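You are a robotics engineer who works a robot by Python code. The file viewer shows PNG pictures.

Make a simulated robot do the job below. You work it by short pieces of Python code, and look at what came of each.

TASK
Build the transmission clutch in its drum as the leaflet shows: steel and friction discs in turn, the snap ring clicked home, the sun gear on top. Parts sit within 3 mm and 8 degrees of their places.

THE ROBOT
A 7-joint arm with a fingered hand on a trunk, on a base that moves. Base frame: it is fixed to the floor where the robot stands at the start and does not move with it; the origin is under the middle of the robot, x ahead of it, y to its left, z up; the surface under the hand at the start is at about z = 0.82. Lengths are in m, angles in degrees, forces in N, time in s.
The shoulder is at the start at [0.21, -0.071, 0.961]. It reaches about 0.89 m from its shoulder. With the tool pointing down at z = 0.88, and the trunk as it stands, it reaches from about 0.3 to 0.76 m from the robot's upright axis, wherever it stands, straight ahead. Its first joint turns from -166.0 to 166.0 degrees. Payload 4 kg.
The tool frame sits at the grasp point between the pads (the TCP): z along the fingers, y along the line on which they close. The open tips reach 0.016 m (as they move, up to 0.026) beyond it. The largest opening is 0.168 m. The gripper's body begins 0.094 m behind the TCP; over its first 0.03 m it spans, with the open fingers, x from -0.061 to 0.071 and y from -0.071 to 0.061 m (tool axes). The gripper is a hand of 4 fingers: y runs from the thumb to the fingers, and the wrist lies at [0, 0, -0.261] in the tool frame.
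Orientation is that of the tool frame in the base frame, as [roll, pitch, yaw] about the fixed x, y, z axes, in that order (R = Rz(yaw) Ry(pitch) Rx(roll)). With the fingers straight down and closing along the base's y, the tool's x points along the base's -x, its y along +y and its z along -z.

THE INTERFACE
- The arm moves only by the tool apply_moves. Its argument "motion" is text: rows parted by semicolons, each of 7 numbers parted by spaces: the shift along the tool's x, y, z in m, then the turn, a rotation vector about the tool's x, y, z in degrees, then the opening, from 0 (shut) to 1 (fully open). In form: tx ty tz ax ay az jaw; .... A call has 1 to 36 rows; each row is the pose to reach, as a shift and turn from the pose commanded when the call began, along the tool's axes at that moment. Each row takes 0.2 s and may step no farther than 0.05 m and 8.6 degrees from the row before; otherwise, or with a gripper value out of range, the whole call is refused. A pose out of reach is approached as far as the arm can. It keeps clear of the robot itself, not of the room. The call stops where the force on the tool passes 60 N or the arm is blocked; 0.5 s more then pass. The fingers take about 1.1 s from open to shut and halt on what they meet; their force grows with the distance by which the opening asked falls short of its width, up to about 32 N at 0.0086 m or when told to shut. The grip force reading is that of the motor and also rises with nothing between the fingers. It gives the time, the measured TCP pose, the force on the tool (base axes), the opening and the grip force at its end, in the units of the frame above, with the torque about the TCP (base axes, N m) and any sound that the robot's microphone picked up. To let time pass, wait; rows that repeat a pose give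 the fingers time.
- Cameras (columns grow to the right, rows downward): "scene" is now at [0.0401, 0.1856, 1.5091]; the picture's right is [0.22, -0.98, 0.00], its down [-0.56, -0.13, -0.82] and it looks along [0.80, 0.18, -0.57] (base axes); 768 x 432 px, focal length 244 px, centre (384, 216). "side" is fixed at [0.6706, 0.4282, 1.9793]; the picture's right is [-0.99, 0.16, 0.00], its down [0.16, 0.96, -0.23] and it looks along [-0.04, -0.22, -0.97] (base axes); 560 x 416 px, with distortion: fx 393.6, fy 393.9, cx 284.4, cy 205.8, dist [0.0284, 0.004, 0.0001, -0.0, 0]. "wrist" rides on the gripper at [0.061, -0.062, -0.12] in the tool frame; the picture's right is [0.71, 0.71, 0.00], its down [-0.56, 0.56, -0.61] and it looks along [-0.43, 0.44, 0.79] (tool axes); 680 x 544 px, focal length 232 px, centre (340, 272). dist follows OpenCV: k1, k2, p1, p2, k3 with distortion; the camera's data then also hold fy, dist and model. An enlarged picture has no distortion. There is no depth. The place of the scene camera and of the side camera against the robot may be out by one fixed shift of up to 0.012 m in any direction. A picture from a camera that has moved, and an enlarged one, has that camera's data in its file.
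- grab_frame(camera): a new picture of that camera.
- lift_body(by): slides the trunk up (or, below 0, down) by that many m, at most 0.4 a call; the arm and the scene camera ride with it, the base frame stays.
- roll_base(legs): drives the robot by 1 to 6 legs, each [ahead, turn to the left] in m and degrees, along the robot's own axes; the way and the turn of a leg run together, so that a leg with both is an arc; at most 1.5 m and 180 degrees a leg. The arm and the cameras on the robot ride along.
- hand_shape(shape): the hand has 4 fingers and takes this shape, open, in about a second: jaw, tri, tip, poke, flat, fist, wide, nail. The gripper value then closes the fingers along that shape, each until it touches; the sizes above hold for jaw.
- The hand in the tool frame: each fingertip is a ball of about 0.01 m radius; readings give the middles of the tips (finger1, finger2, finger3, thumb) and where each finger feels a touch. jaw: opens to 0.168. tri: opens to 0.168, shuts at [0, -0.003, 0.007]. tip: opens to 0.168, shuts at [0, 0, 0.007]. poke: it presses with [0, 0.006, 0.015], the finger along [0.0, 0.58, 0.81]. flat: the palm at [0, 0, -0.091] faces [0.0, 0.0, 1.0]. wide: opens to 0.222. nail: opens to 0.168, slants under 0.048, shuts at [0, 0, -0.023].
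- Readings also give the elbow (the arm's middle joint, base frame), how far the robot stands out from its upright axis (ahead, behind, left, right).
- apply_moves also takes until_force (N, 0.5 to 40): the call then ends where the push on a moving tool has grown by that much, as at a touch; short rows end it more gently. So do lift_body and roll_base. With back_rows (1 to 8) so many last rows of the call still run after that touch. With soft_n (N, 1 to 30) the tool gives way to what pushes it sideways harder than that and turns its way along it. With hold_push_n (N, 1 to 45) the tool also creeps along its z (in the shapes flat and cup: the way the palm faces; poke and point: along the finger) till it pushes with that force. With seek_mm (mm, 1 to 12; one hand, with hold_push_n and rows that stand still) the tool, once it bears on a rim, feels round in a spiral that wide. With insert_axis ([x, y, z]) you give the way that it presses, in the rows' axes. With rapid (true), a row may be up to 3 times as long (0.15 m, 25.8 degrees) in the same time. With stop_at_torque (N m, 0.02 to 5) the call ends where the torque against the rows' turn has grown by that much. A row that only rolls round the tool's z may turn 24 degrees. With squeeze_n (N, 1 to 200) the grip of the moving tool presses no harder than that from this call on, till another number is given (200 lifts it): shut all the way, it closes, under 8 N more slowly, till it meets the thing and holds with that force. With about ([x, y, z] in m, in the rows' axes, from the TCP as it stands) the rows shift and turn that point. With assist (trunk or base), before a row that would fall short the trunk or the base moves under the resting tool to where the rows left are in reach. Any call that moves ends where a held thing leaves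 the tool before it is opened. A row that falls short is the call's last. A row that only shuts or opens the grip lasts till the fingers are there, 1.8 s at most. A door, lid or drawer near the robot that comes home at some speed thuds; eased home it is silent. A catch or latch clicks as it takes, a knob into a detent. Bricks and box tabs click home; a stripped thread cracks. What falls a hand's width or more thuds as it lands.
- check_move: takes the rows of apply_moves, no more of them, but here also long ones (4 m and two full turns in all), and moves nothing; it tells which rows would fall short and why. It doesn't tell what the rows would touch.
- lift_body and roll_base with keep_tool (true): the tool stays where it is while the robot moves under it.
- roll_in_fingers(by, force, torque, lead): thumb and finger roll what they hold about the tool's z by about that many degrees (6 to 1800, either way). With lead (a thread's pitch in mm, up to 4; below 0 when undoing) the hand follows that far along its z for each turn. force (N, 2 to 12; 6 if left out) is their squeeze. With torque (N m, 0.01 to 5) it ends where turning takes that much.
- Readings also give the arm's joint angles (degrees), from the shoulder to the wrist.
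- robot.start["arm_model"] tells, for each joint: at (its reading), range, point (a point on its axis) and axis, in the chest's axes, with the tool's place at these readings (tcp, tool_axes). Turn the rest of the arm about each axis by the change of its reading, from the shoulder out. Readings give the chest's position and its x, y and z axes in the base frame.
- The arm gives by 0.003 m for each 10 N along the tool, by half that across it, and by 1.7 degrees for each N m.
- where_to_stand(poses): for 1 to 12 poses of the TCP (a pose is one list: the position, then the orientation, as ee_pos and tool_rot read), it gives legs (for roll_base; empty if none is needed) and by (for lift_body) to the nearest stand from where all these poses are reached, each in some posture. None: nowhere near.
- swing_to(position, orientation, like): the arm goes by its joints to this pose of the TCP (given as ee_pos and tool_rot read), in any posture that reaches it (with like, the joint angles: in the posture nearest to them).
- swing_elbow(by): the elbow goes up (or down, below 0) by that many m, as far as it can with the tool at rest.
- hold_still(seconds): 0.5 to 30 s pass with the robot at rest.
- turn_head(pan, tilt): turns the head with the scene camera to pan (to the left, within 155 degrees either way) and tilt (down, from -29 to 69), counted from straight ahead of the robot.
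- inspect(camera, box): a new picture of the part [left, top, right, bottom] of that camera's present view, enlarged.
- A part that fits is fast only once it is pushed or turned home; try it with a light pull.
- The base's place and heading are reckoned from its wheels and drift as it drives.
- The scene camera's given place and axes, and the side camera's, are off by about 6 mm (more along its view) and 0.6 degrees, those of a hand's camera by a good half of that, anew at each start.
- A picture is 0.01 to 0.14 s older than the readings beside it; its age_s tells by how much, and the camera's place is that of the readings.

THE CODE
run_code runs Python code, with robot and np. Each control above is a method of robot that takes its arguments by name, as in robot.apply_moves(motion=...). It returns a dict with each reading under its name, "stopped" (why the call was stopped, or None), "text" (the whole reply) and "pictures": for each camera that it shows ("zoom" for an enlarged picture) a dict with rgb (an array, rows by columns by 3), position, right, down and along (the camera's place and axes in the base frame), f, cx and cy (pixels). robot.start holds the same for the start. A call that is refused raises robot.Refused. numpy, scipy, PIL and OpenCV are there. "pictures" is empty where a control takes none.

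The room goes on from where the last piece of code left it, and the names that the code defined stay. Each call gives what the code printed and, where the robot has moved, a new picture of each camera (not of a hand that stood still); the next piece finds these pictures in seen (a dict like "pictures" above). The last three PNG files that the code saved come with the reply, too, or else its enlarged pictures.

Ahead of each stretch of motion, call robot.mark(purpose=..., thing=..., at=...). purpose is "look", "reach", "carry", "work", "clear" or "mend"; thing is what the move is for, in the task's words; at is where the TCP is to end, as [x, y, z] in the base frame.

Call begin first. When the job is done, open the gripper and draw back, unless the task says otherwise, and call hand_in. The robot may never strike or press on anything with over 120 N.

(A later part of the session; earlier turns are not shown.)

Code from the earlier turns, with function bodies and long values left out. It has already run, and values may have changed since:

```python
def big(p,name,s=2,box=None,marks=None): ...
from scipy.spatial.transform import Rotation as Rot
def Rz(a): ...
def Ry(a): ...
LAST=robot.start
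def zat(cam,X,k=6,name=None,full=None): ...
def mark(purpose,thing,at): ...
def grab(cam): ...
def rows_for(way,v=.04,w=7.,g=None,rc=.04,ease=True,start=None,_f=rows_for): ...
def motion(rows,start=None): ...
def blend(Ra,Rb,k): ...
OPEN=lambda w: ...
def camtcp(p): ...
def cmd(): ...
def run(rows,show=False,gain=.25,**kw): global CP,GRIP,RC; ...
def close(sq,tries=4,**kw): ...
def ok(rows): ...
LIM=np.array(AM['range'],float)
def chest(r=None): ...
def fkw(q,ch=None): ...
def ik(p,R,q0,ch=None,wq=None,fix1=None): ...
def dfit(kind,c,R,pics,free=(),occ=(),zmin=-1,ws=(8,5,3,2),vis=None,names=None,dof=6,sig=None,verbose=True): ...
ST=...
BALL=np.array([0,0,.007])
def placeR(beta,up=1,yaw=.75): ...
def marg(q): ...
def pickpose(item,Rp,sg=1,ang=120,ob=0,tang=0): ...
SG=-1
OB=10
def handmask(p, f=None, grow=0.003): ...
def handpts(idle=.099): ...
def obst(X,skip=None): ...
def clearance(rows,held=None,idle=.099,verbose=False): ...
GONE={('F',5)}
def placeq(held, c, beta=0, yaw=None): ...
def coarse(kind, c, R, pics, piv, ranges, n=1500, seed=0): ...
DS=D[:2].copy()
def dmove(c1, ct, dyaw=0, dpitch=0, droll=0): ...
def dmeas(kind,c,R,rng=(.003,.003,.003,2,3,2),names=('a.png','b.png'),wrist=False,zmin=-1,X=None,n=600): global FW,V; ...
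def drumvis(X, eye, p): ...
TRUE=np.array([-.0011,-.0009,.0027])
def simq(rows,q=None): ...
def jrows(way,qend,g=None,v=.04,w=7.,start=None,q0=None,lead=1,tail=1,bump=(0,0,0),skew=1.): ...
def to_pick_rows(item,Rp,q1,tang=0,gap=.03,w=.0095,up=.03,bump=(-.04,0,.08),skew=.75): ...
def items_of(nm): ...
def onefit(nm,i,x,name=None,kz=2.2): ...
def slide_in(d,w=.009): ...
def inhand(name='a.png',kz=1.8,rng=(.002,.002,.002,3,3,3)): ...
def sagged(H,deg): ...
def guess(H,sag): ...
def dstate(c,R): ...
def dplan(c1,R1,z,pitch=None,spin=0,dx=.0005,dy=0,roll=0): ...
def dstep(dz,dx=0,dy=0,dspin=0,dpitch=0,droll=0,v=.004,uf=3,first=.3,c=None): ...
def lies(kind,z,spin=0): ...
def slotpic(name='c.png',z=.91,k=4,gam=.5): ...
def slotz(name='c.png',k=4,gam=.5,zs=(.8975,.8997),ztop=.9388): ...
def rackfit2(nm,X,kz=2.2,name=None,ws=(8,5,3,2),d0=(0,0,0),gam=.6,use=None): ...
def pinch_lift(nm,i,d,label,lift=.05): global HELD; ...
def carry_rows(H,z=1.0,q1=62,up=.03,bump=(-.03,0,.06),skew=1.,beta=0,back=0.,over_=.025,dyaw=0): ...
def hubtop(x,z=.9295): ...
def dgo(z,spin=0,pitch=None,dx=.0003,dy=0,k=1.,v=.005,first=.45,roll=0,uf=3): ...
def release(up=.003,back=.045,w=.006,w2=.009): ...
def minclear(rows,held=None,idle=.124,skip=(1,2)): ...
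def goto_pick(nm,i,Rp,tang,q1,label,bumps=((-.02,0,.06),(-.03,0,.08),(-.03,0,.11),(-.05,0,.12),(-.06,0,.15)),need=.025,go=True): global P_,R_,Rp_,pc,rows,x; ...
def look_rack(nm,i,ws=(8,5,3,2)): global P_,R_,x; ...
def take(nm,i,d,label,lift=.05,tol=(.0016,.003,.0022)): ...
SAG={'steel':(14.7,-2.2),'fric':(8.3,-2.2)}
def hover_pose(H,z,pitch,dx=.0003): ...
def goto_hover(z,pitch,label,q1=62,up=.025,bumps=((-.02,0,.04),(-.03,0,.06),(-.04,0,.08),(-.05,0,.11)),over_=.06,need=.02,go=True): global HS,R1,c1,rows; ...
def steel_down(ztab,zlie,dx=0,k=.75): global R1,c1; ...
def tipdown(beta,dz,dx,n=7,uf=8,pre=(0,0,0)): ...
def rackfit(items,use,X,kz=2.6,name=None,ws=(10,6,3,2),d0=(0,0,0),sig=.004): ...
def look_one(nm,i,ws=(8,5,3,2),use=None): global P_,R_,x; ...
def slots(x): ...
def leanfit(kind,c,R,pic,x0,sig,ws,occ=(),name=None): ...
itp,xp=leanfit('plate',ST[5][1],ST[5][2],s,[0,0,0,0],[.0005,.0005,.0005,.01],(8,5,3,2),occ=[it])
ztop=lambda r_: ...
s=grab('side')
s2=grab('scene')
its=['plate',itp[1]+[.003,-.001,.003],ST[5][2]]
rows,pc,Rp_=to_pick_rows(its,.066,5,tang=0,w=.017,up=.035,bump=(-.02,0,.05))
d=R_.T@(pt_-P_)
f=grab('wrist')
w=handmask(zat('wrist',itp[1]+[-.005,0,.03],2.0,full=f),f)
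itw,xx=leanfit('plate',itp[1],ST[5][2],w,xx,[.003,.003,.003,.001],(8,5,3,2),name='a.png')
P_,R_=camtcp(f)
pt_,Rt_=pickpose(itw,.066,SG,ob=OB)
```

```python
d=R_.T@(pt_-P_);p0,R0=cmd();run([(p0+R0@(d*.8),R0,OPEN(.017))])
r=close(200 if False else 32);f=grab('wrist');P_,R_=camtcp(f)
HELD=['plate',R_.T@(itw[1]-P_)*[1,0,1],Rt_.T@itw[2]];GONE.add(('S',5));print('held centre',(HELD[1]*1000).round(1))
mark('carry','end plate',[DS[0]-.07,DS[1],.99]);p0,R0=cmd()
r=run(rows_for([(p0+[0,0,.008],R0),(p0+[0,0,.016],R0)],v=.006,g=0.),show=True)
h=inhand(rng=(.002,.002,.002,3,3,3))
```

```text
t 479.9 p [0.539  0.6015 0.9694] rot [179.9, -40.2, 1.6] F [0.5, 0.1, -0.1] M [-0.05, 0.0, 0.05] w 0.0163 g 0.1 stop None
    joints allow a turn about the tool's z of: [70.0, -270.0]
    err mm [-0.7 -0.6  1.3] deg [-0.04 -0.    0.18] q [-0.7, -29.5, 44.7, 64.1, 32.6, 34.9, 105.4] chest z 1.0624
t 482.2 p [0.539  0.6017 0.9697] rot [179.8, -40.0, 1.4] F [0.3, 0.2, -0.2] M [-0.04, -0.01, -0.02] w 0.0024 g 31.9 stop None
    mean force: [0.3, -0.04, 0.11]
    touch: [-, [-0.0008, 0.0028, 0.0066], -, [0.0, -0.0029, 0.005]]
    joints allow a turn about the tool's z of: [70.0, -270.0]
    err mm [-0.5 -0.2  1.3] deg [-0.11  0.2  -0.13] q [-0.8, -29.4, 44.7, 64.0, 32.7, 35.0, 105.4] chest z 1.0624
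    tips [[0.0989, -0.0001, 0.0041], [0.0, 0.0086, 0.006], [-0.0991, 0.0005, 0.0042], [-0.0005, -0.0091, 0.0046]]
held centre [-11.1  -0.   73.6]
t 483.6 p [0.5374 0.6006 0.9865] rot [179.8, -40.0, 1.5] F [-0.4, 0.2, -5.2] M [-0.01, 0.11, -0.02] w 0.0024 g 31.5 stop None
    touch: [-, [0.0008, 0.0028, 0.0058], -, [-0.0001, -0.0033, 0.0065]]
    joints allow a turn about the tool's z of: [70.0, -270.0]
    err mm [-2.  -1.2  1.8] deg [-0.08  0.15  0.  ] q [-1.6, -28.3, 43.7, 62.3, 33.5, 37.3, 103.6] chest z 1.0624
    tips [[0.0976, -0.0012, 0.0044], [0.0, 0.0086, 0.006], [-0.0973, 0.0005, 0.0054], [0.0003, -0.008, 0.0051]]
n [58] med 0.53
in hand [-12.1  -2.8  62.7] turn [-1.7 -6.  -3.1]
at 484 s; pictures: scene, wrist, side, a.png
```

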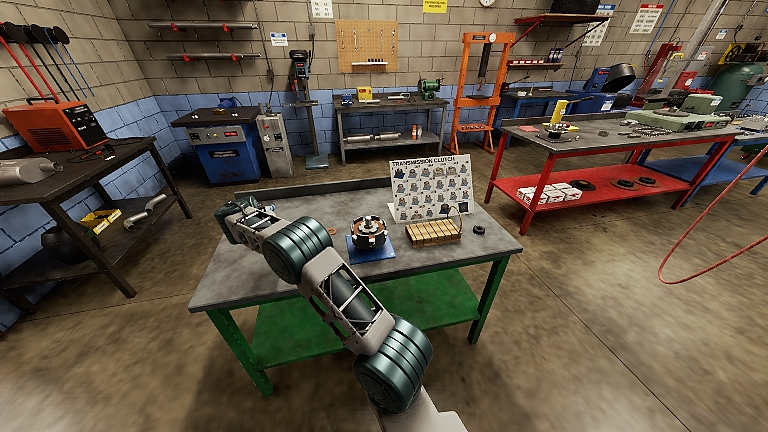

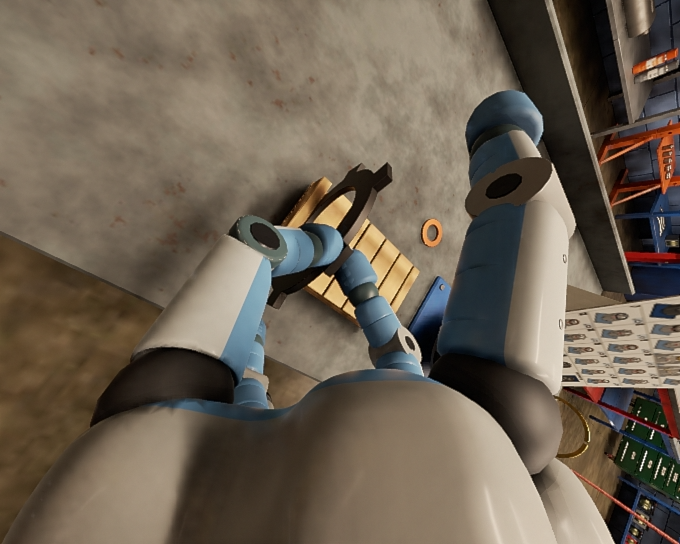

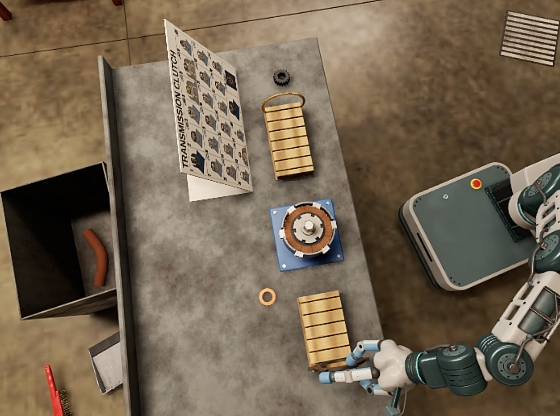

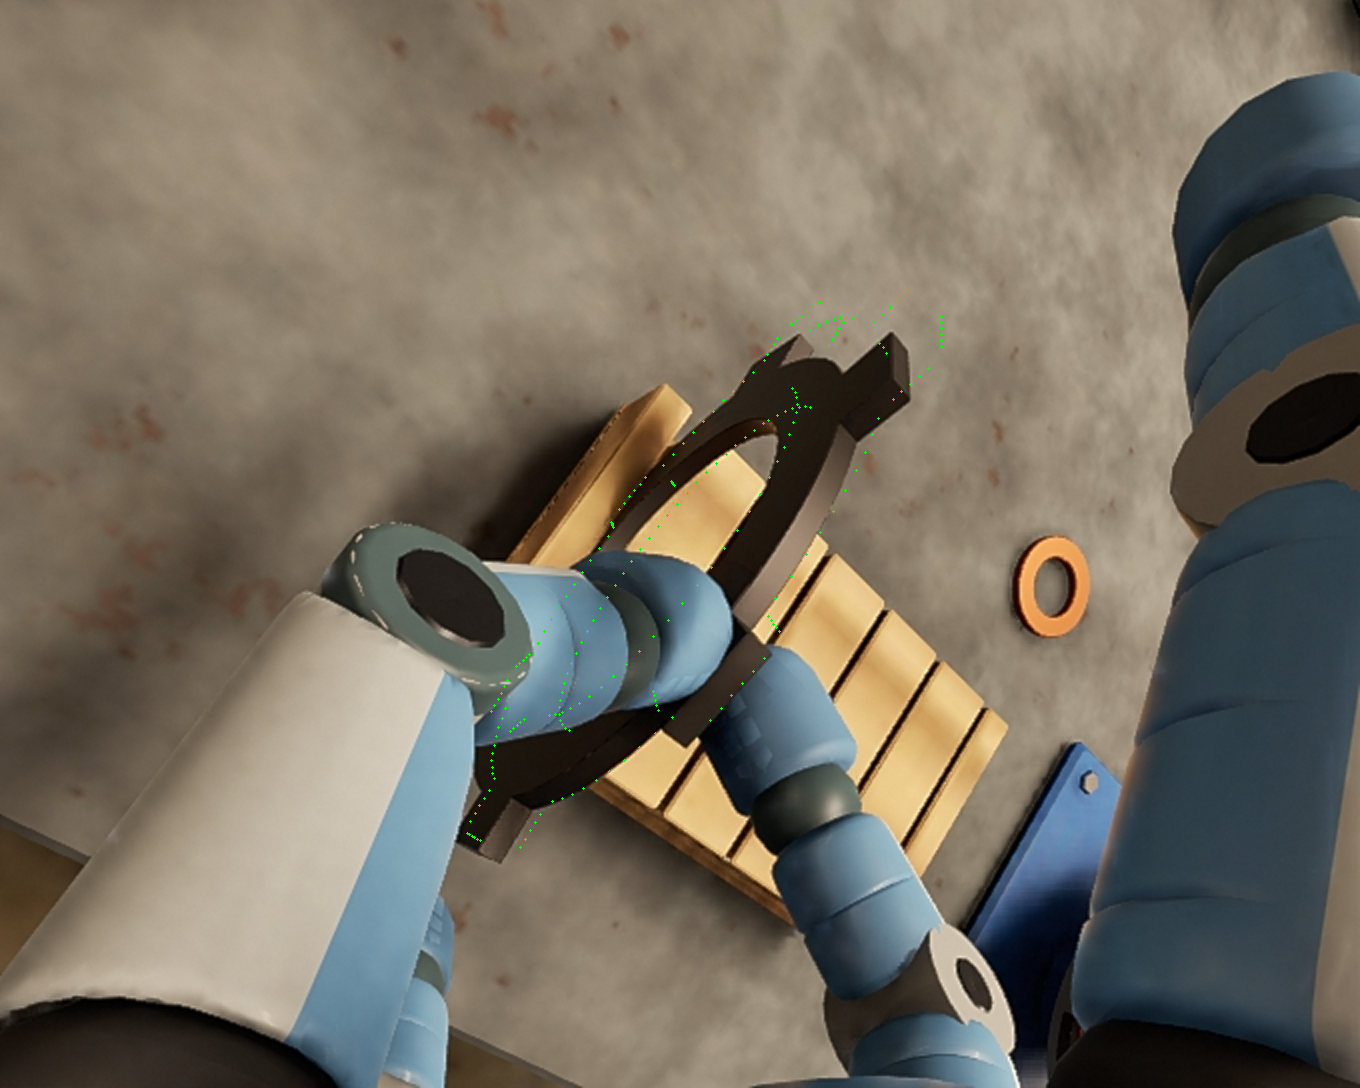

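```python
def swung(H,deg):
    Q=Rot.from_rotvec(np.radians([0,deg,0])).as_matrix();return [H[0],BALL+Q@(H[1]-BALL),Q@H[2]]
def inhand2(H,rng=(.002,.002,.002,4,6,4),name='a.png',kz=1.8):
    f=grab('wrist');P_,R_=camtcp(f);kind,c,R=H;c=P_+R_@c;R=R_@R;w=handmask(zat('wrist',c,kz,full=f),f)
    c,R=coarse(kind,c,R,[w],P_+R_@BALL,list(rng),n=1500)
    c,R,_=dfit(kind,c,R,[w],ws=(5,3,2),sig=[.002]*3+[.004]*3,names=[name]);h=[kind,R_.T@(c-P_),R_.T@R]
    print('in hand',(h[1]*1000).round(1),'turn',np.degrees(Rot.from_matrix(h[2]@HELD[2].T).as_rotvec()).round(1),'world c',c.round(4),'pinch in disc',(h[2].T@(BALL-h[1])*1000).round(1));return h
H0=HELD
h=inhand2(swung(HELD,-12),rng=(.002,.002,.002,3,10,3))
print(HELD[2].T@(BALL-HELD[1]))
```

```text
n [106] med 0.36
in hand [-22.2  -0.8  70.4] turn [ 0.2 -8.2 -0.3] world c [0.5668 0.6009 0.917 ] pinch in disc [-32.5  58.8   0.6]
[-0.0343  0.0582  0.    ]
at 484 s; pictures: a.png
```

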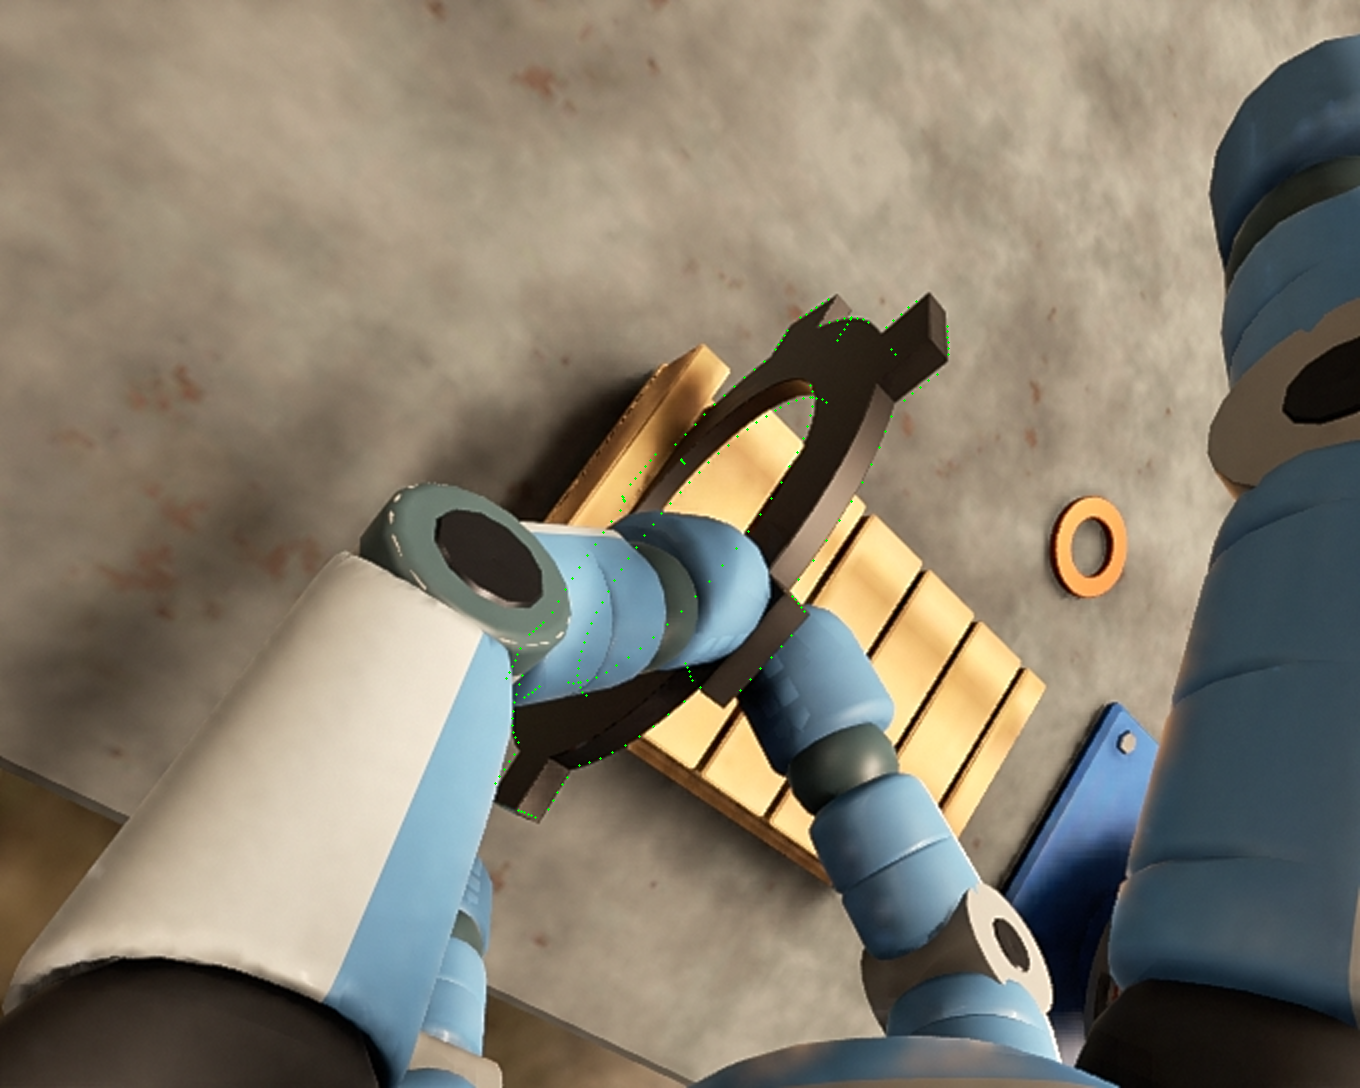

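```python
HELD=h
u=HELD[1]-BALL;u[1]=0;OBp=np.degrees(np.arctan2(-u[0],u[2]));u/=np.linalg.norm(u);tt=np.array([u[2],0,-u[0]]);print(OBp,u,tt,BALL)
OB=OBp
print(dstate(*(lambda p,R:(p,R@HELD[2]))(*placeq(HELD,[DS[0],DS[1],1.]))))
for z,pt in ((1.005,13),(1.02,25),(.94,8)):
    ph,Rh,HS=hover_pose(HELD,z,pt)
    for q1 in (55,62,70,80):
        q,e=ik(ph,Rh,np.array([q1,-55,50,110,-25,-70,-25.]),chest(),fix1=q1);print(z,pt,ph.round(3),q.round(),round(e,4),round(marg(q)))
rows=jrows([(cmd()[0]+[0,0,.05],cmd()[1]),(ph+[0,0,.12],Rh),(ph+[0,0,.09],Rh)],[70,-55,50,110,-25,-70,-25],g=0.,bump=(-.02,0,.04),v=.035,w=6.,tail=1)
print([round(float(np.degrees(np.arcsin((R@tt)[2]))),0) for p,R,g in rows])
```

```text
19.303588256421854 [-0.3306  0.      0.9438] [0.9438 0.     0.3306] [0.    0.    0.007]
(np.float64(0.11939178515972466), np.float64(0.31153232591955404), np.float64(1.0868192004508614))
1.005 13 [0.51  0.249 1.017] [ 55. -30.  52. 116. -84. -55. -82.] 0.0167 0
1.005 13 [0.51  0.249 1.017] [ 62. -39.  55. 111. -84. -58. -82.] 0.0087 0
1.005 13 [0.51  0.249 1.017] [ 70. -50.  58. 104. -82. -61. -79.] 0.0 2
1.005 13 [0.51  0.249 1.017] [ 80. -63.  58.  99. -67. -62. -64.] 0.0 17
1.02 25 [0.514 0.249 1.047] [ 55. -31.  33. 123. -58. -50. -51.] 0.0 24
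1.02 25 [0.514 0.249 1.047] [ 62. -42.  33. 119. -50. -51. -43.] 0.0 28
1.02 25 [0.514 0.249 1.047] [ 70. -54.  35. 115. -42. -51. -35.] 0.0 32
1.02 25 [0.514 0.249 1.047] [ 80. -67.  37. 108. -34. -50. -27.] 0.0 39
0.94 8 [0.509 0.249 0.946] [  55.  -53.   67.  108.   48. -106.   43.] 0.0001 9
0.94 8 [0.509 0.249 0.946] [  62.  -62.   68.  104.   51. -102.   46.] 0.0001 13
0.94 8 [0.509 0.249 0.946] [ 70. -73.  72.  96.  61. -98.  56.] 0.0002 17
0.94 8 [0.509 0.249 0.946] [ 80. -63.  81.  79. -84. -64. -82.] 0.0011 0
[21.0, 21.0, 22.0, 22.0, 23.0, 23.0, 23.0, 22.0, 22.0, 21.0, 20.0, 19.0, 18.0, 17.0, 16.0, 15.0, 14.0, 13.0, 12.0, 10.0, 9.0, 8.0, 6.0, 4.0, 3.0, 1.0, 0.0, -0.0, -1.0, -1.0, -1.0, -1.0, -1.0]
at 484 s; pictures: none, as the robot has not moved
```

```python
print(LIM.T); print(LAST['chest position'],LAST['elbow'],robot.start['chest position'])
ch0=chest();print(ch0)
```

```text
[[-164. -135.  -84.    2.  -84. -115. -172.]
 [ 164.  135.  118.  147.   84.  115.  172.]]
[-0.2214, 0.2726, 1.0624] [0.1445, 0.478, 1.2293] [0.0007, -0.0008, 1.0412]
(array([-0.2246,  0.2407,  1.0624]), array([[ 0.9725, -0.233 ,  0.0005],
       [ 0.233 ,  0.9725,  0.0003],
       [-0.0005, -0.0002,  1.    ]]))
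at 484 s; pictures: none, as the robot has not moved
```

```python
def toolR(up_deg,hd): return Rz(.75)@Ry(-up_deg)@Rz(hd)@placeR(0,-1,0)
def sols(p,R,ch,q1s=(20,35,50,65,80,95,110)):
    out=[]
    for q1 in q1s:
        best=None
        for q0 in ([q1,-55,50,110,-25,-60,-25],[q1,-40,10,110,0,-30,0],[q1,-70,60,100,30,-100,30]):
            q,e=ik(p,R,np.array(q0,float),ch,fix1=q1)
            if e<5e-4 and abs(q[0]-q1)<3 and (best is None or marg(q)>marg(best)): best=q
        if best is not None: out.append('%s m%d'%(best.round().astype(int).tolist(),marg(best)))
    return out
for dz in (-.12,-.06,0,.08):
    ch=(ch0[0]+[0,0,dz],ch0[1]);print('dz',dz)
    for z,up_ in ((1.017,12),(.952,15),(.942,-10)):
        print(' ',z,up_,sols(np.array([.51,.249,z]),toolR(up_,19.3),ch,(35,50,65,80,95)))
```

```text
dz -0.12
  1.017 12 ['[35, 0, 28, 129, -81, -48, -72] m2', '[50, -24, 27, 125, -68, -55, -60] m16', '[65, -48, 27, 118, -49, -58, -43] m29', '[80, -69, 31, 108, -33, -56, -29] m38', '[95, -87, 37, 96, -25, -52, -21] m48']
  0.952 15 ['[35, -29, 42, 128, 71, -103, 69] m11', '[50, -51, 45, 122, 78, -96, 74] m6', '[65, -45, 50, 111, -83, -63, -80] m0', '[80, -66, 48, 103, -58, -65, -55] m26', '[95, -85, 51, 92, -38, -62, -36] m45']
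  0.942 -10 ['[35, -3, 16, 132, -48, -34, -36] m15', '[50, -29, 16, 127, -36, -37, -25] m19', '[65, -52, 20, 120, -25, -37, -16] m27', '[80, -72, 26, 109, -18, -34, -10] m37', '[95, -88, 34, 96, -15, -30, -7] m46']
dz -0.06
  1.017 12 ['[35, -30, 41, 129, 83, -102, 82] m0', '[65, -45, 43, 115, -71, -62, -67] m13', '[80, -67, 42, 106, -47, -63, -44] m36', '[95, -86, 46, 94, -32, -59, -29] m49']
  0.952 15 ['[35, -27, 51, 125, 55, -108, 52] m7', '[50, -49, 52, 120, 54, -100, 50] m14', '[65, -70, 58, 109, 70, -93, 65] m14', '[80, -64, 63, 95, -73, -67, -71] m10', '[95, -83, 63, 86, -49, -65, -46] m35']
  0.942 -10 ['[35, -2, 30, 132, -58, -41, -52] m15', '[50, -27, 29, 127, -45, -46, -38] m19', '[65, -51, 31, 120, -31, -47, -24] m27', '[80, -71, 36, 109, -22, -43, -14] m37', '[95, -88, 42, 97, -17, -38, -10] m46']
dz 0
  1.017 12 ['[35, -28, 49, 127, 63, -105, 61] m9', '[50, -50, 50, 121, 65, -97, 62] m17', '[80, -65, 57, 100, -64, -66, -61] m20', '[95, -84, 58, 90, -42, -63, -39] m42']
  0.952 15 ['[35, -26, 63, 118, 47, -112, 44] m2', '[50, -47, 62, 114, 43, -105, 40] m10', '[65, -67, 65, 105, 49, -97, 45] m18', '[80, -64, 77, 84, -81, -67, -79] m3', '[95, -83, 75, 76, -55, -67, -53] m28']
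  0.942 -10 ['[35, 0, 46, 128, -70, -46, -68] m13', '[50, -25, 44, 124, -58, -52, -54] m23', '[65, -49, 44, 117, -40, -54, -34] m30', '[80, -70, 46, 107, -26, -50, -20] m40', '[95, -88, 51, 94, -20, -44, -13] m47']
dz 0.08
  1.017 12 ['[35, -26, 64, 118, 50, -110, 47] m4', '[50, -48, 63, 114, 46, -103, 43] m12', '[65, -68, 67, 104, 55, -95, 52] m20', '[80, -64, 76, 86, -76, -67, -74] m7', '[95, -83, 74, 78, -51, -66, -49] m32']
  0.952 15 ['[35, -25, 79, 105, 43, -115, 40] m0', '[50, -46, 79, 101, 39, -108, 35] m7', '[65, -66, 81, 92, 42, -99, 38] m15', '[80, -64, 94, 66, -79, -67, -77] m5', '[95, -83, 93, 58, -54, -66, -52] m25']
  0.942 -10 ['[35, 1, 67, 117, -81, -48, -83] m2', '[50, -24, 65, 114, -72, -55, -71] m12', '[65, -47, 62, 108, -52, -59, -49] m31', '[80, -69, 62, 99, -33, -57, -29] m48', '[95, -87, 66, 87, -23, -50, -18] m47']
at 484 s; pictures: none, as the robot has not moved
```

```python
def tilt_t(R): return float(np.degrees(np.arcsin((R@tt)[2])))
def level(R,lim):
    a=tilt_t(R);ex=a-np.clip(a,-lim,lim)
    if abs(ex)<1e-3: return R
    t_=R@tt;ax=np.cross(t_,[0,0,1.]);ax/=np.linalg.norm(ax);return Rot.from_rotvec(-ax*np.radians(ex)).as_matrix()@R
def plate_rows(z,pt,q1,bump,lim=10,up=.05,over_=.04):
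    ph,Rh,HS=hover_pose(HELD,z,pt);p0,R0=cmd()
    r0=jrows([(p0+[-.012,0,up],R0),(ph+[0,0,over_],Rh),(ph,Rh)],[q1,-70,55,100,-50,-63,-45],g=0.,bump=bump,v=.02,w=4.,tail=1)
    way=[];a0=tilt_t(R0)
    for i,(p,R,g) in enumerate(r0):
        l=max(lim,a0-(a0-lim)*(i+1)/6);way.append((p,level(R,l)))
    return rows_for(way,v=.03,w=5.,g=0.,rc=.01),HS
for q1 in (70,85,100):
  for b in ((-.03,0,.05),(-.08,0,.08)):
    rows,HS=plate_rows(1.005,16,q1,b);n=len(rows);print(q1,b,n,round(minclear(rows,HELD,.099,(3,4)),3),round(minclear(rows,HS,.099,(n//3,4)),3));Q=simq(rows)
print(Q.round()[::3]);print([round(tilt_t(R)) for p,R,g in rows])
```

```text
70 (-0.03, 0, 0.05) 35 0.019 0.012
sim end [ 62. -38.  54. 113. -84. -58. -81.] err 0.0051 min margin 0 max step 13.0
70 (-0.08, 0, 0.08) 35 0.024 0.033
sim end [ 62. -38.  54. 113. -84. -58. -81.] err 0.0030 min margin 0 max step 12.0
85 (-0.03, 0, 0.05) 33 0.023 0.029
sim end [ 62. -38.  54. 113. -84. -58. -81.] err 0.0067 min margin 0 max step 12.0
85 (-0.08, 0, 0.08) 33 0.027 0.05
sim end [ 62. -38.  54. 113. -84. -58. -81.] err 0.0043 min margin 0 max step 12.0
100 (-0.03, 0, 0.05) 32 0.025 0.037
sim end [ 62. -38.  54. 113. -84. -58. -81.] err 0.0077 min margin 0 max step 14.0
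100 (-0.08, 0, 0.08) 32 0.03 0.051
sim end [ 62. -38.  54. 113. -84. -58. -81.] err 0.0050 min margin 0 max step 12.0
[[ -4. -26.  44.  58.  34.  43. 101.]
 [-22.   2.  52.  30.  42.  65.  70.]
 [-21.   2.  51.  30.  43.  64.  52.]
 [-18.   3.  37.  54.  29.  51.  51.]
 [-15.   4.  26.  74.  19.  37.  44.]
 [-11.   5.  17.  91.   9.  22.  35.]
 [ -4.   5.  10. 106.  -3.   5.  23.]
 [  8.   4.   8. 118. -20. -13.   7.]
 [ 23.  -2.  15. 125. -42. -32. -18.]
 [ 41. -15.  30. 126. -64. -47. -53.]
 [ 60. -36.  52. 115. -84. -57. -81.]]
[19, 15, 13, 11, 10, 10, 10, 10, 10, 10, 10, 10, 10, 10, 10, 10, 10, 10, 10, 10, 10, 10, 10, 10, 9, 7, 5, 3, 1, 0, 0, 0]
at 484 s; pictures: none, as the robot has not moved
```

```python
def toolR2(up_deg,hd,az): return Rz(az)@Ry(-up_deg)@Rz(hd)@placeR(0,-1,0)
AZ=.75-60
pp=np.r_[DS-.0735*np.array([np.cos(np.radians(AZ)),np.sin(np.radians(AZ))])]
for hd in (19.3,10):
  for z,up_ in ((1.017,12),(.952,15),(.942,-10)):
    R=toolR2(up_,hd,AZ);p=np.r_[pp,z];print(hd,z,up_,sols(p,R,ch0,(0,20,35,50,65,80)))
    HP,rad=handpts(.099);o=obst(p+HP@R.T);print('    ',{k:round(float((v-rad).min()),3) for k,v in o.items()},'cam',(p+R@[.061,-.062,-.12]).round(3))
```

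```text
19.3 1.017 12 []
     {'drum': 0.027, 'shaft': 0.052, 'table': 0.058, 'rackF': 0.218, 'rackS': 0.019, 'leaf': 0.935, 'F6': 0.374} cam [0.496 0.425 0.929]
19.3 0.952 15 []
     {'drum': -0.009, 'shaft': 0.042, 'table': -0.014, 'rackF': 0.18, 'rackS': -0.011, 'leaf': 0.935, 'F6': 0.366} cam [0.499 0.421 0.858]
19.3 0.942 -10 ['[0, -25, 59, 92, 76, -5, 62] m7', '[20, -52, 64, 79, 79, 2, 56] m4', '[35, -70, 72, 60, 82, 6, 46] m1']
     {'drum': -0.013, 'shaft': 0.043, 'table': 0.04, 'rackF': 0.168, 'rackS': 0.016, 'leaf': 0.935, 'F6': 0.364} cam [0.484 0.446 0.904]
10 1.017 12 []
     {'drum': 0.027, 'shaft': 0.052, 'table': 0.059, 'rackF': 0.226, 'rackS': 0.013, 'leaf': 0.935, 'F6': 0.385} cam [0.517 0.432 0.93 ]
10 0.952 15 []
     {'drum': -0.009, 'shaft': 0.042, 'table': -0.013, 'rackF': 0.19, 'rackS': -0.035, 'leaf': 0.935, 'F6': 0.377} cam [0.519 0.428 0.859]
10 0.942 -10 ['[0, -26, 67, 72, 82, 5, 51] m2']
     {'drum': -0.013, 'shaft': 0.043, 'table': 0.039, 'rackF': 0.182, 'rackS': -0.001, 'leaf': 0.935, 'F6': 0.376} cam [0.504 0.453 0.903]
at 484 s; pictures: none, as the robot has not moved
```

```python
qn=np.array(LAST['joint angles']);print(fkw(qn)[2].round(3))
for q in ([62,-38,54,113,-84,-58,-81],[80,-65,57,100,-64,-66,-61],[95,-84,58,90,-42,-63,-39]): print(q,fkw(np.array(q,float))[2][3].round(3))
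def plate_rows(z,pt,q1,bump,lim=10,up=.05,over_=.04,nl=12):
    ph,Rh,HS=hover_pose(HELD,z,pt);p0,R0=cmd()
    r0=jrows([(p0+[-.012,0,up],R0),(ph+[0,0,over_],Rh),(ph,Rh)],[q1,-70,55,100,-50,-63,-45],g=0.,bump=bump,v=.02,w=4.,tail=1)
    way=[];a0=tilt_t(R0)
    for i,(p,R,g) in enumerate(r0):
        l=max(lim,a0-(a0-lim)*(i+1)/nl);way.append((p,level(R,l)))
    return rows_for(way,v=.03,w=5.,g=0.,rc=.01),HS
rows,HS=plate_rows(1.005,14,85,(-.06,0,.06))
p0,R0=cmd()
for q1 in (-20,-1,15,30,45):
    q,e=ik(p0,R0,qn+[q1,-q1,0,0,0,0,0],fix1=q1);print(q.round(),round(e,4),fkw(q)[2][3].round(3));simq(rows,q)
print(robot.check_move(motion=motion(rows))['text'])
```

```text
[[-0.166  0.255  0.903]
 [-0.006  0.298  0.983]
 [-0.006  0.298  1.062]
 [ 0.145  0.44   1.227]
 [ 0.3    0.587  1.203]
 [ 0.372  0.598  1.186]
 [ 0.417  0.598  1.132]]
[62, -38, 54, 113, -84, -58, -81] [0.173 0.088 1.187]
[80, -65, 57, 100, -64, -66, -61] [0.139 0.096 1.175]
[95, -84, 58, 90, -42, -63, -39] [0.099 0.101 1.171]
[-20.  -3.  40.  69.  27.  34. 103.] 0.0 [0.13  0.464 1.24 ]
sim end [ 66. -45.  57. 108. -84. -60. -81.] err 0.0000 min margin 0 max step 10.0
[ -1. -29.  44.  61.  34.  37. 104.] 0.0 [0.145 0.441 1.225]
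sim end [ 81. -65.  56.  99. -63. -62. -59.] err 0.0000 min margin 21 max step 8.0
[ 15. -51.  57.  38.  45.  46.  96.] 0.0001 [0.157 0.432 1.173]
sim end [ 91. -78.  57.  92. -50. -60. -46.] err 0.0000 min margin 34 max step 7.0
[ 30. -68.  65.  24.  46.  48.  94.] 0.0169 [0.152 0.406 1.139]
sim end [ 95. -83.  58.  89. -45. -59. -41.] err 0.0000 min margin 26 max step 8.0
[ 44. -82.  68.  22.  40.  45.  98.] 0.0386 [0.137 0.369 1.127]
sim end [ 95. -82.  57.  89. -46. -59. -42.] err 0.0000 min margin 26 max step 8.0
every row is in reach
fingertips at the last pose, as now bent (base frame): [[0.481, 0.384, 1.013], [0.517, 0.295, 1.029], [0.556, 0.205, 1.026], [0.52, 0.294, 1.012]]
at 484 s; pictures: scene, wrist, side
```

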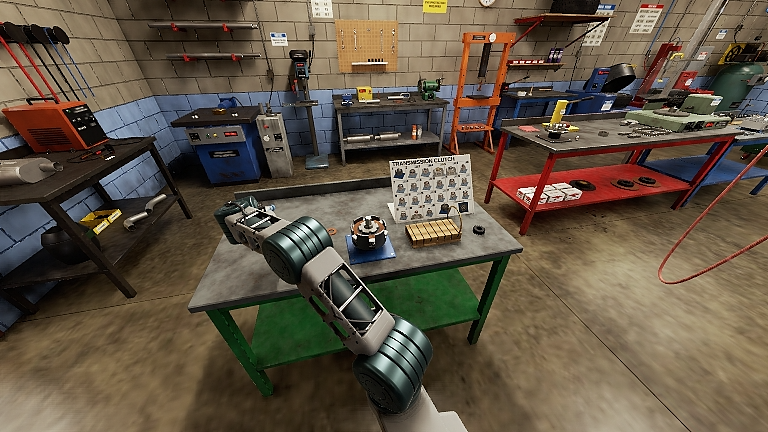

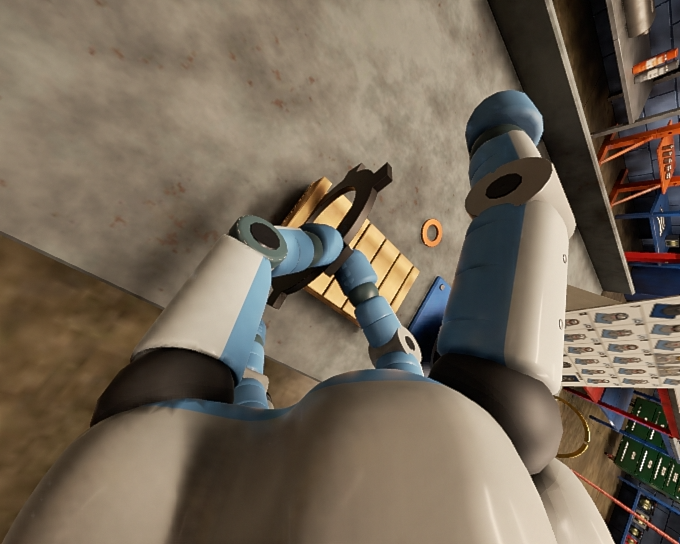

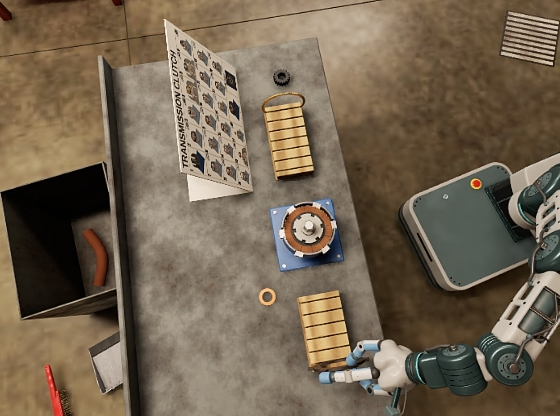

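```python
for b in ((-.06,0,.06),(-.03,0,.06),(-.02,0,.07)):
    rows,HS=plate_rows(1.005,14,85,b);n=len(rows);print(b,n,round(minclear(rows,HELD,.099,(3,4)),3),round(minclear(rows,HS,.099,(n//3,4)),3));Q=simq(rows)
rows,HS=plate_rows(1.005,14,85,(-.03,0,.06));Q=simq(rows)
for (p,R,g),q in zip(rows,Q): print(p.round(3),'u dip %.0f'%np.degrees(np.arcsin(-(R@u)[2])),'twist %.0f'%tilt_t(R),'centre',(p+R@HELD[1]).round(3),q.round())
clearance(rows,HS)
```

```text
(-0.06, 0, 0.06) 34 0.026 0.032
sim end [ 81. -64.  56. 100. -63. -62. -60.] err 0.0000 min margin 21 max step 8.0
(-0.03, 0, 0.06) 34 0.026 0.032
sim end [ 76. -59.  56. 102. -70. -62. -66.] err 0.0000 min margin 14 max step 9.0
(-0.02, 0, 0.07) 34 0.028 0.038
sim end [ 66. -45.  57. 108. -84. -60. -81.] err 0.0011 min margin 0 max step 22.0
sim end [ 76. -59.  56. 102. -70. -62. -66.] err 0.0000 min margin 14 max step 9.0
[0.535 0.602 1.001] u dip 70 twist 20 centre [0.562 0.602 0.932] [ -3. -27.  43.  60.  35.  41. 101.]
[0.531 0.599 1.028] u dip 72 twist 18 centre [0.556 0.6   0.959] [ -6. -23.  42.  55.  37.  47.  95.]
[0.538 0.593 1.037] u dip 73 twist 17 centre [0.562 0.592 0.967] [ -8. -19.  44.  50.  37.  51.  88.]
[0.546 0.586 1.039] u dip 73 twist 16 centre [0.569 0.583 0.969] [ -9. -16.  45.  46.  36.  54.  81.]
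[0.554 0.58  1.041] u dip 73 twist 15 centre [0.577 0.575 0.971] [-11. -12.  47.  42.  36.  56.  74.]
[0.561 0.574 1.042] u dip 72 twist 14 centre [0.584 0.567 0.973] [-12.  -9.  49.  39.  36.  57.  67.]
[0.567 0.567 1.044] u dip 71 twist 13 centre [0.591 0.559 0.974] [-13.  -7.  50.  36.  36.  58.  61.]
[0.572 0.561 1.045] u dip 69 twist 12 centre [0.597 0.551 0.976] [-13.  -6.  50.  35.  35.  58.  56.]
[0.577 0.556 1.046] u dip 67 twist 11 centre [0.604 0.544 0.978] [-13.  -6.  50.  37.  34.  57.  52.]
[0.582 0.55  1.047] u dip 65 twist 10 centre [0.61  0.537 0.98 ] [-11.  -7.  47.  42.  31.  54.  50.]
[0.585 0.544 1.048] u dip 63 twist 10 centre [0.617 0.531 0.982] [ -8. -10.  44.  49.  27.  49.  49.]
[0.589 0.538 1.048] u dip 60 twist 10 centre [0.623 0.525 0.984] [ -6. -11.  40.  55.  24.  44.  47.]
[0.591 0.532 1.049] u dip 57 twist 10 centre [0.629 0.519 0.987] [ -4. -13.  38.  61.  21.  40.  45.]
[0.593 0.525 1.049] u dip 55 twist 10 centre [0.634 0.514 0.989] [ -1. -14.  35.  66.  18.  35.  43.]
[0.595 0.519 1.05 ] u dip 52 twist 10 centre [0.639 0.509 0.991] [  1. -15.  33.  72.  15.  30.  41.]
[0.596 0.512 1.05 ] u dip 49 twist 10 centre [0.643 0.504 0.994] [  3. -16.  30.  77.  11.  24.  38.]
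[0.596 0.505 1.05 ] u dip 46 twist 10 centre [0.646 0.499 0.996] [  6. -17.  28.  81.   8.  19.  35.]
[0.595 0.497 1.05 ] u dip 44 twist 10 centre [0.648 0.494 0.999] [  8. -18.  27.  86.   5.  14.  31.]
[0.594 0.489 1.05 ] u dip 40 twist 10 centre [0.65  0.489 1.002] [ 11. -19.  25.  90.   1.   9.  28.]
[0.591 0.48  1.05 ] u dip 37 twist 10 centre [0.65  0.483 1.005] [ 14. -20.  24.  94.  -3.   3.  24.]
[0.588 0.47  1.05 ] u dip 34 twist 10 centre [0.649 0.477 1.008] [ 17. -21.  24.  97.  -7.  -3.  19.]
[0.584 0.459 1.05 ] u dip 30 twist 10 centre [0.647 0.469 1.012] [ 21. -22.  23. 101. -12.  -8.  14.]
[0.579 0.446 1.05 ] u dip 26 twist 10 centre [0.643 0.46  1.017] [ 25. -24.  24. 104. -17. -14.   8.]
[0.573 0.432 1.051] u dip 22 twist 10 centre [0.639 0.448 1.023] [ 29. -25.  25. 106. -23. -20.   2.]
[0.566 0.415 1.052] u dip 18 twist 10 centre [0.634 0.434 1.029] [ 34. -27.  26. 108. -29. -26.  -5.]
[0.559 0.396 1.053] u dip 13 twist 8 centre [0.627 0.416 1.036] [ 38. -29.  28. 110. -34. -32. -13.]
[0.551 0.376 1.054] u dip 9 twist 6 centre [0.621 0.396 1.042] [ 43. -32.  30. 112. -40. -37. -21.]
[0.543 0.354 1.056] u dip 4 twist 4 centre [0.614 0.372 1.049] [ 48. -35.  32. 113. -45. -42. -30.]
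[0.535 0.329 1.057] u dip 0 twist 3 centre [0.607 0.346 1.056] [ 54. -39.  36. 113. -51. -47. -39.]
[0.527 0.303 1.058] u dip -4 twist 1 centre [0.599 0.317 1.062] [ 60. -43.  39. 112. -56. -52. -47.]
[0.518 0.276 1.059] u dip -8 twist 0 centre [0.591 0.286 1.068] [ 66. -48.  42. 111. -61. -56. -54.]
[0.511 0.252 1.049] u dip -11 twist -0 centre [0.583 0.259 1.061] [ 73. -55.  48. 108. -66. -60. -62.]
[0.51  0.249 1.027] u dip -11 twist -1 centre [0.582 0.255 1.041] [ 76. -58.  54. 104. -69. -61. -65.]
[0.51  0.249 1.019] u dip -11 twist -1 centre [0.582 0.255 1.032] [ 76. -59.  56. 102. -70. -62. -66.]
rackS79/rackS33 rackS106/rackS49 rackS112/rackS44 rackS111/rackS37 rackS111/rackS31 rackS111/rackS30 rackS112/rackS29 rackS114/rackS29 rackS116/rackS29 rackS119/rackS29 rackS120/rackS30 rackS122/rackS31 rackS123/rackS32 drum124/rackS34 drum116/rackS35 drum109/rackS38 drum103/rackS43 drum98/rackS48 drum94/rackS53 drum90/rackS59 drum86/rackS65 drum83/rackS71 drum80/rackS77 drum77/drum81 shaft70/drum73 shaft62/drum65 shaft59/drum60 shaft59/drum61 drum59/shaft55 drum55/shaft54 drum54/shaft57 drum46/shaft55 drum29/shaft40 drum24/shaft36
at 484 s; pictures: none, as the robot has not moved
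```

```python
rows,HS=plate_rows(1.005,14,85,(-.06,0,.06));ROWS=rows
k=min(range(len(rows)),key=lambda i:abs(np.degrees(np.arcsin(-(rows[i][1]@u)[2]))-36));print(k,rows[k][0])
if ok(rows[:k+1]):
    mark('carry','end plate',rows[-1][0]);r=run(rows[:k+1],show=True)
    def sagged2(H,deg):
        Q=Rot.from_rotvec(tt*np.radians(deg)).as_matrix();return [H[0],BALL+Q@(H[1]-BALL),Q@H[2]]
    h=inhand2(sagged2(HELD,18),rng=(.002,.002,.002,10,10,10))
```

```text
19 [0.5616 0.4802 1.0498]
t 488.0 p [0.5608 0.4815 1.0521] rot [123.8, -21.6, 99.9] F [-0.4, -0.4, -4.1] M [-0.08, 0.2, -0.05] w 0.0025 g 32.0 stop None
    touch: [-, [-0.0002, 0.0046, 0.0053], -, [0.0006, -0.003, 0.0072]]
    joints allow a turn about the tool's z of: [150.0, -200.0]
    err mm [-0.8  1.3  2.3] deg [ 0.18  0.27 -0.13] q [19.8, -30.1, 19.8, 99.9, 0.7, 1.4, 25.9] chest z 1.0624
    tips [[0.0976, -0.0012, 0.0044], [0.0003, 0.01, 0.0059], [-0.0973, 0.0005, 0.0054], [0.0003, -0.008, 0.0051]]
n [108] med 0.3
in hand [-21.3 -17.4  66.9] turn [12.8 -0.5  3.7] world c [0.606  0.4879 0.9942] pinch in disc [-32.2  57.4   2.1]
at 488 s; pictures: scene, wrist, side, a.png
```

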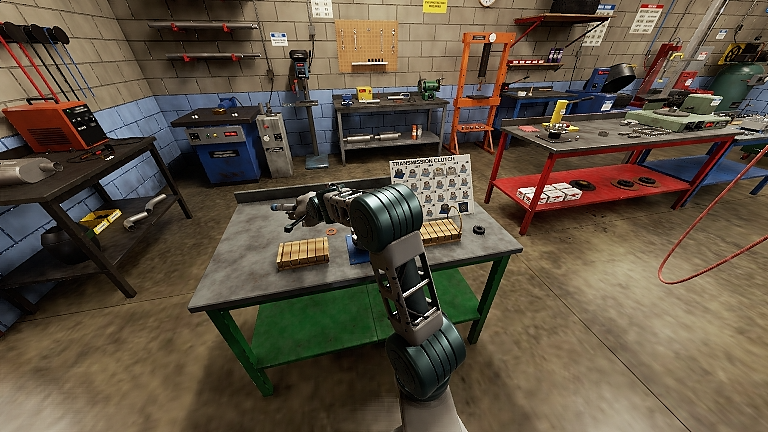

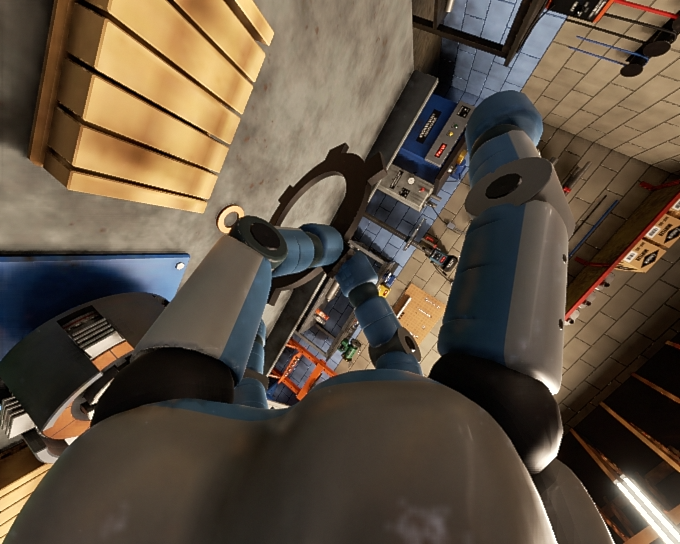

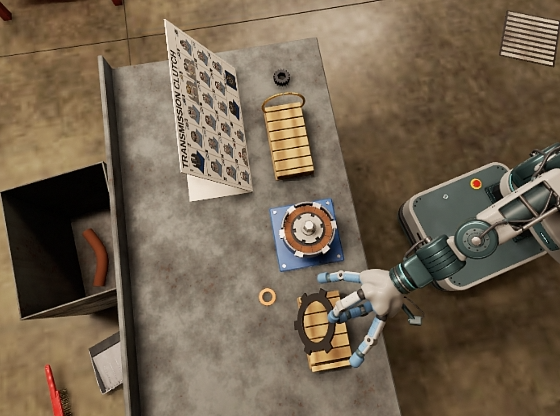

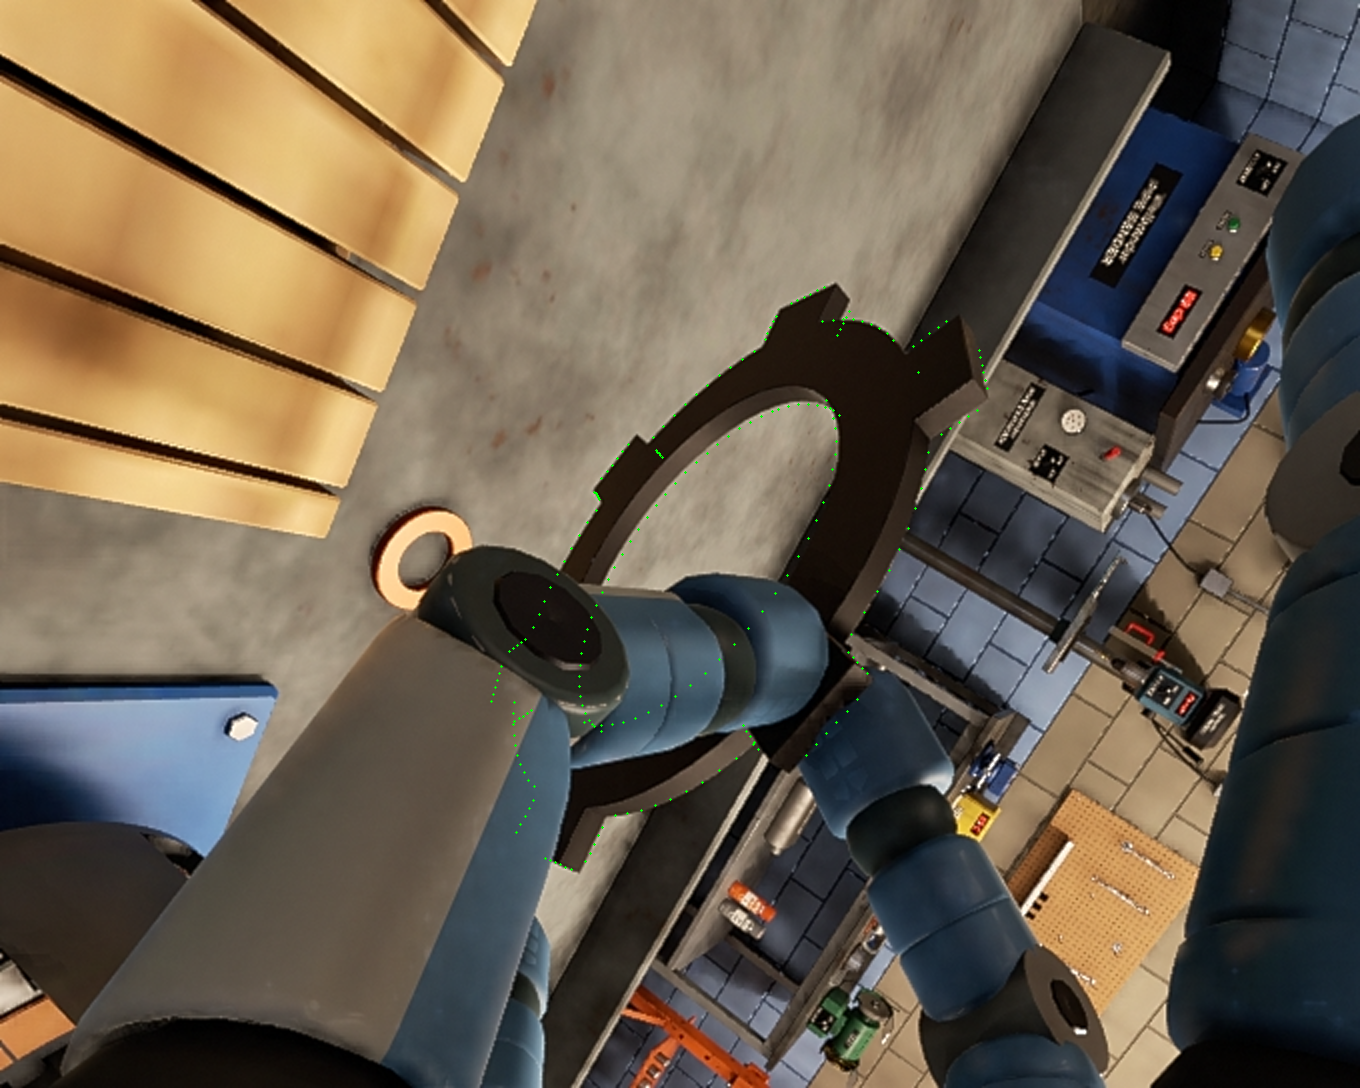

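```python
SAG['plate']=(20.5,-.6)
ph,Rh,HS=hover_pose(HELD,1.003,11)
rest=ROWS[k+1:];n=len(rest);pe,Re=rest[-1][:2];dR=Rh@Re.T
way=[(p+(ph-pe)*(i+1)/n,blend(R,dR@R,(i+1)/n)) for i,(p,R,g) in enumerate(rest)]
rows=rows_for(way,v=.03,w=5.,g=0.,rc=.01);print(len(rows),minclear(rows,HS,.099,(1,3)));simq(rows);clearance(rows,HS)
if ok(rows):
    run(rows,show=True);P_,R_=camtcp(grab('wrist'));c=P_+R_@HS[1]+TRUE;c1,R1=dmeas('plate',c,R_@HS[2],[.005,.005,.004,4,6,4],X=c)
```

```text
14 0.05212755984798819
sim end [ 80. -65.  54. 102. -60. -64. -57.] err 0.0000 min margin 24 max step 8.0
drum85/rackS59 drum80/rackS65 drum76/rackS72 drum73/drum78 drum73/drum70 shaft63/drum63 shaft56/drum58 shaft54/drum60 shaft59/shaft53 drum57/shaft52 drum53/shaft56 drum43/shaft54 drum28/shaft41 drum24/shaft37
t 491.4 p [0.5107 0.2488 1.0153] rot [81.0, 3.1, 111.4] F [-0.4, -0.3, -3.4] M [-0.02, 0.26, 0.05] w 0.0023 g 32.2 stop None
    touch: [-, [0.0002, 0.005, 0.0051], -, [0.0007, -0.0026, 0.0066]]
    joints allow a turn about the tool's z of: [250.0, -150.0]
    err mm [ 1.7 -0.6  2. ] deg [ 0.26 -0.01  0.15] q [77.3, -61.1, 54.2, 103.4, -63.5, -63.5, -60.1] chest z 1.0624
    tips [[0.0976, -0.0012, 0.0044], [0.0002, 0.0112, 0.0067], [-0.0973, 0.0005, 0.0054], [0.0003, -0.008, 0.0051]]
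n [199, 171] med 0.42
plate centre-drum mm [1.9 5.4] z 0.9994 pitch(far down) 15.6 roll(left down) 4.0 spin 5.4
   lower ball [0.5143 0.2519 1.0099] off slot middle mm -1.2 in-hand centre [-17.4 -29.4  66.3]
at 491 s; pictures: scene, wrist, side, a.png, b.png
```

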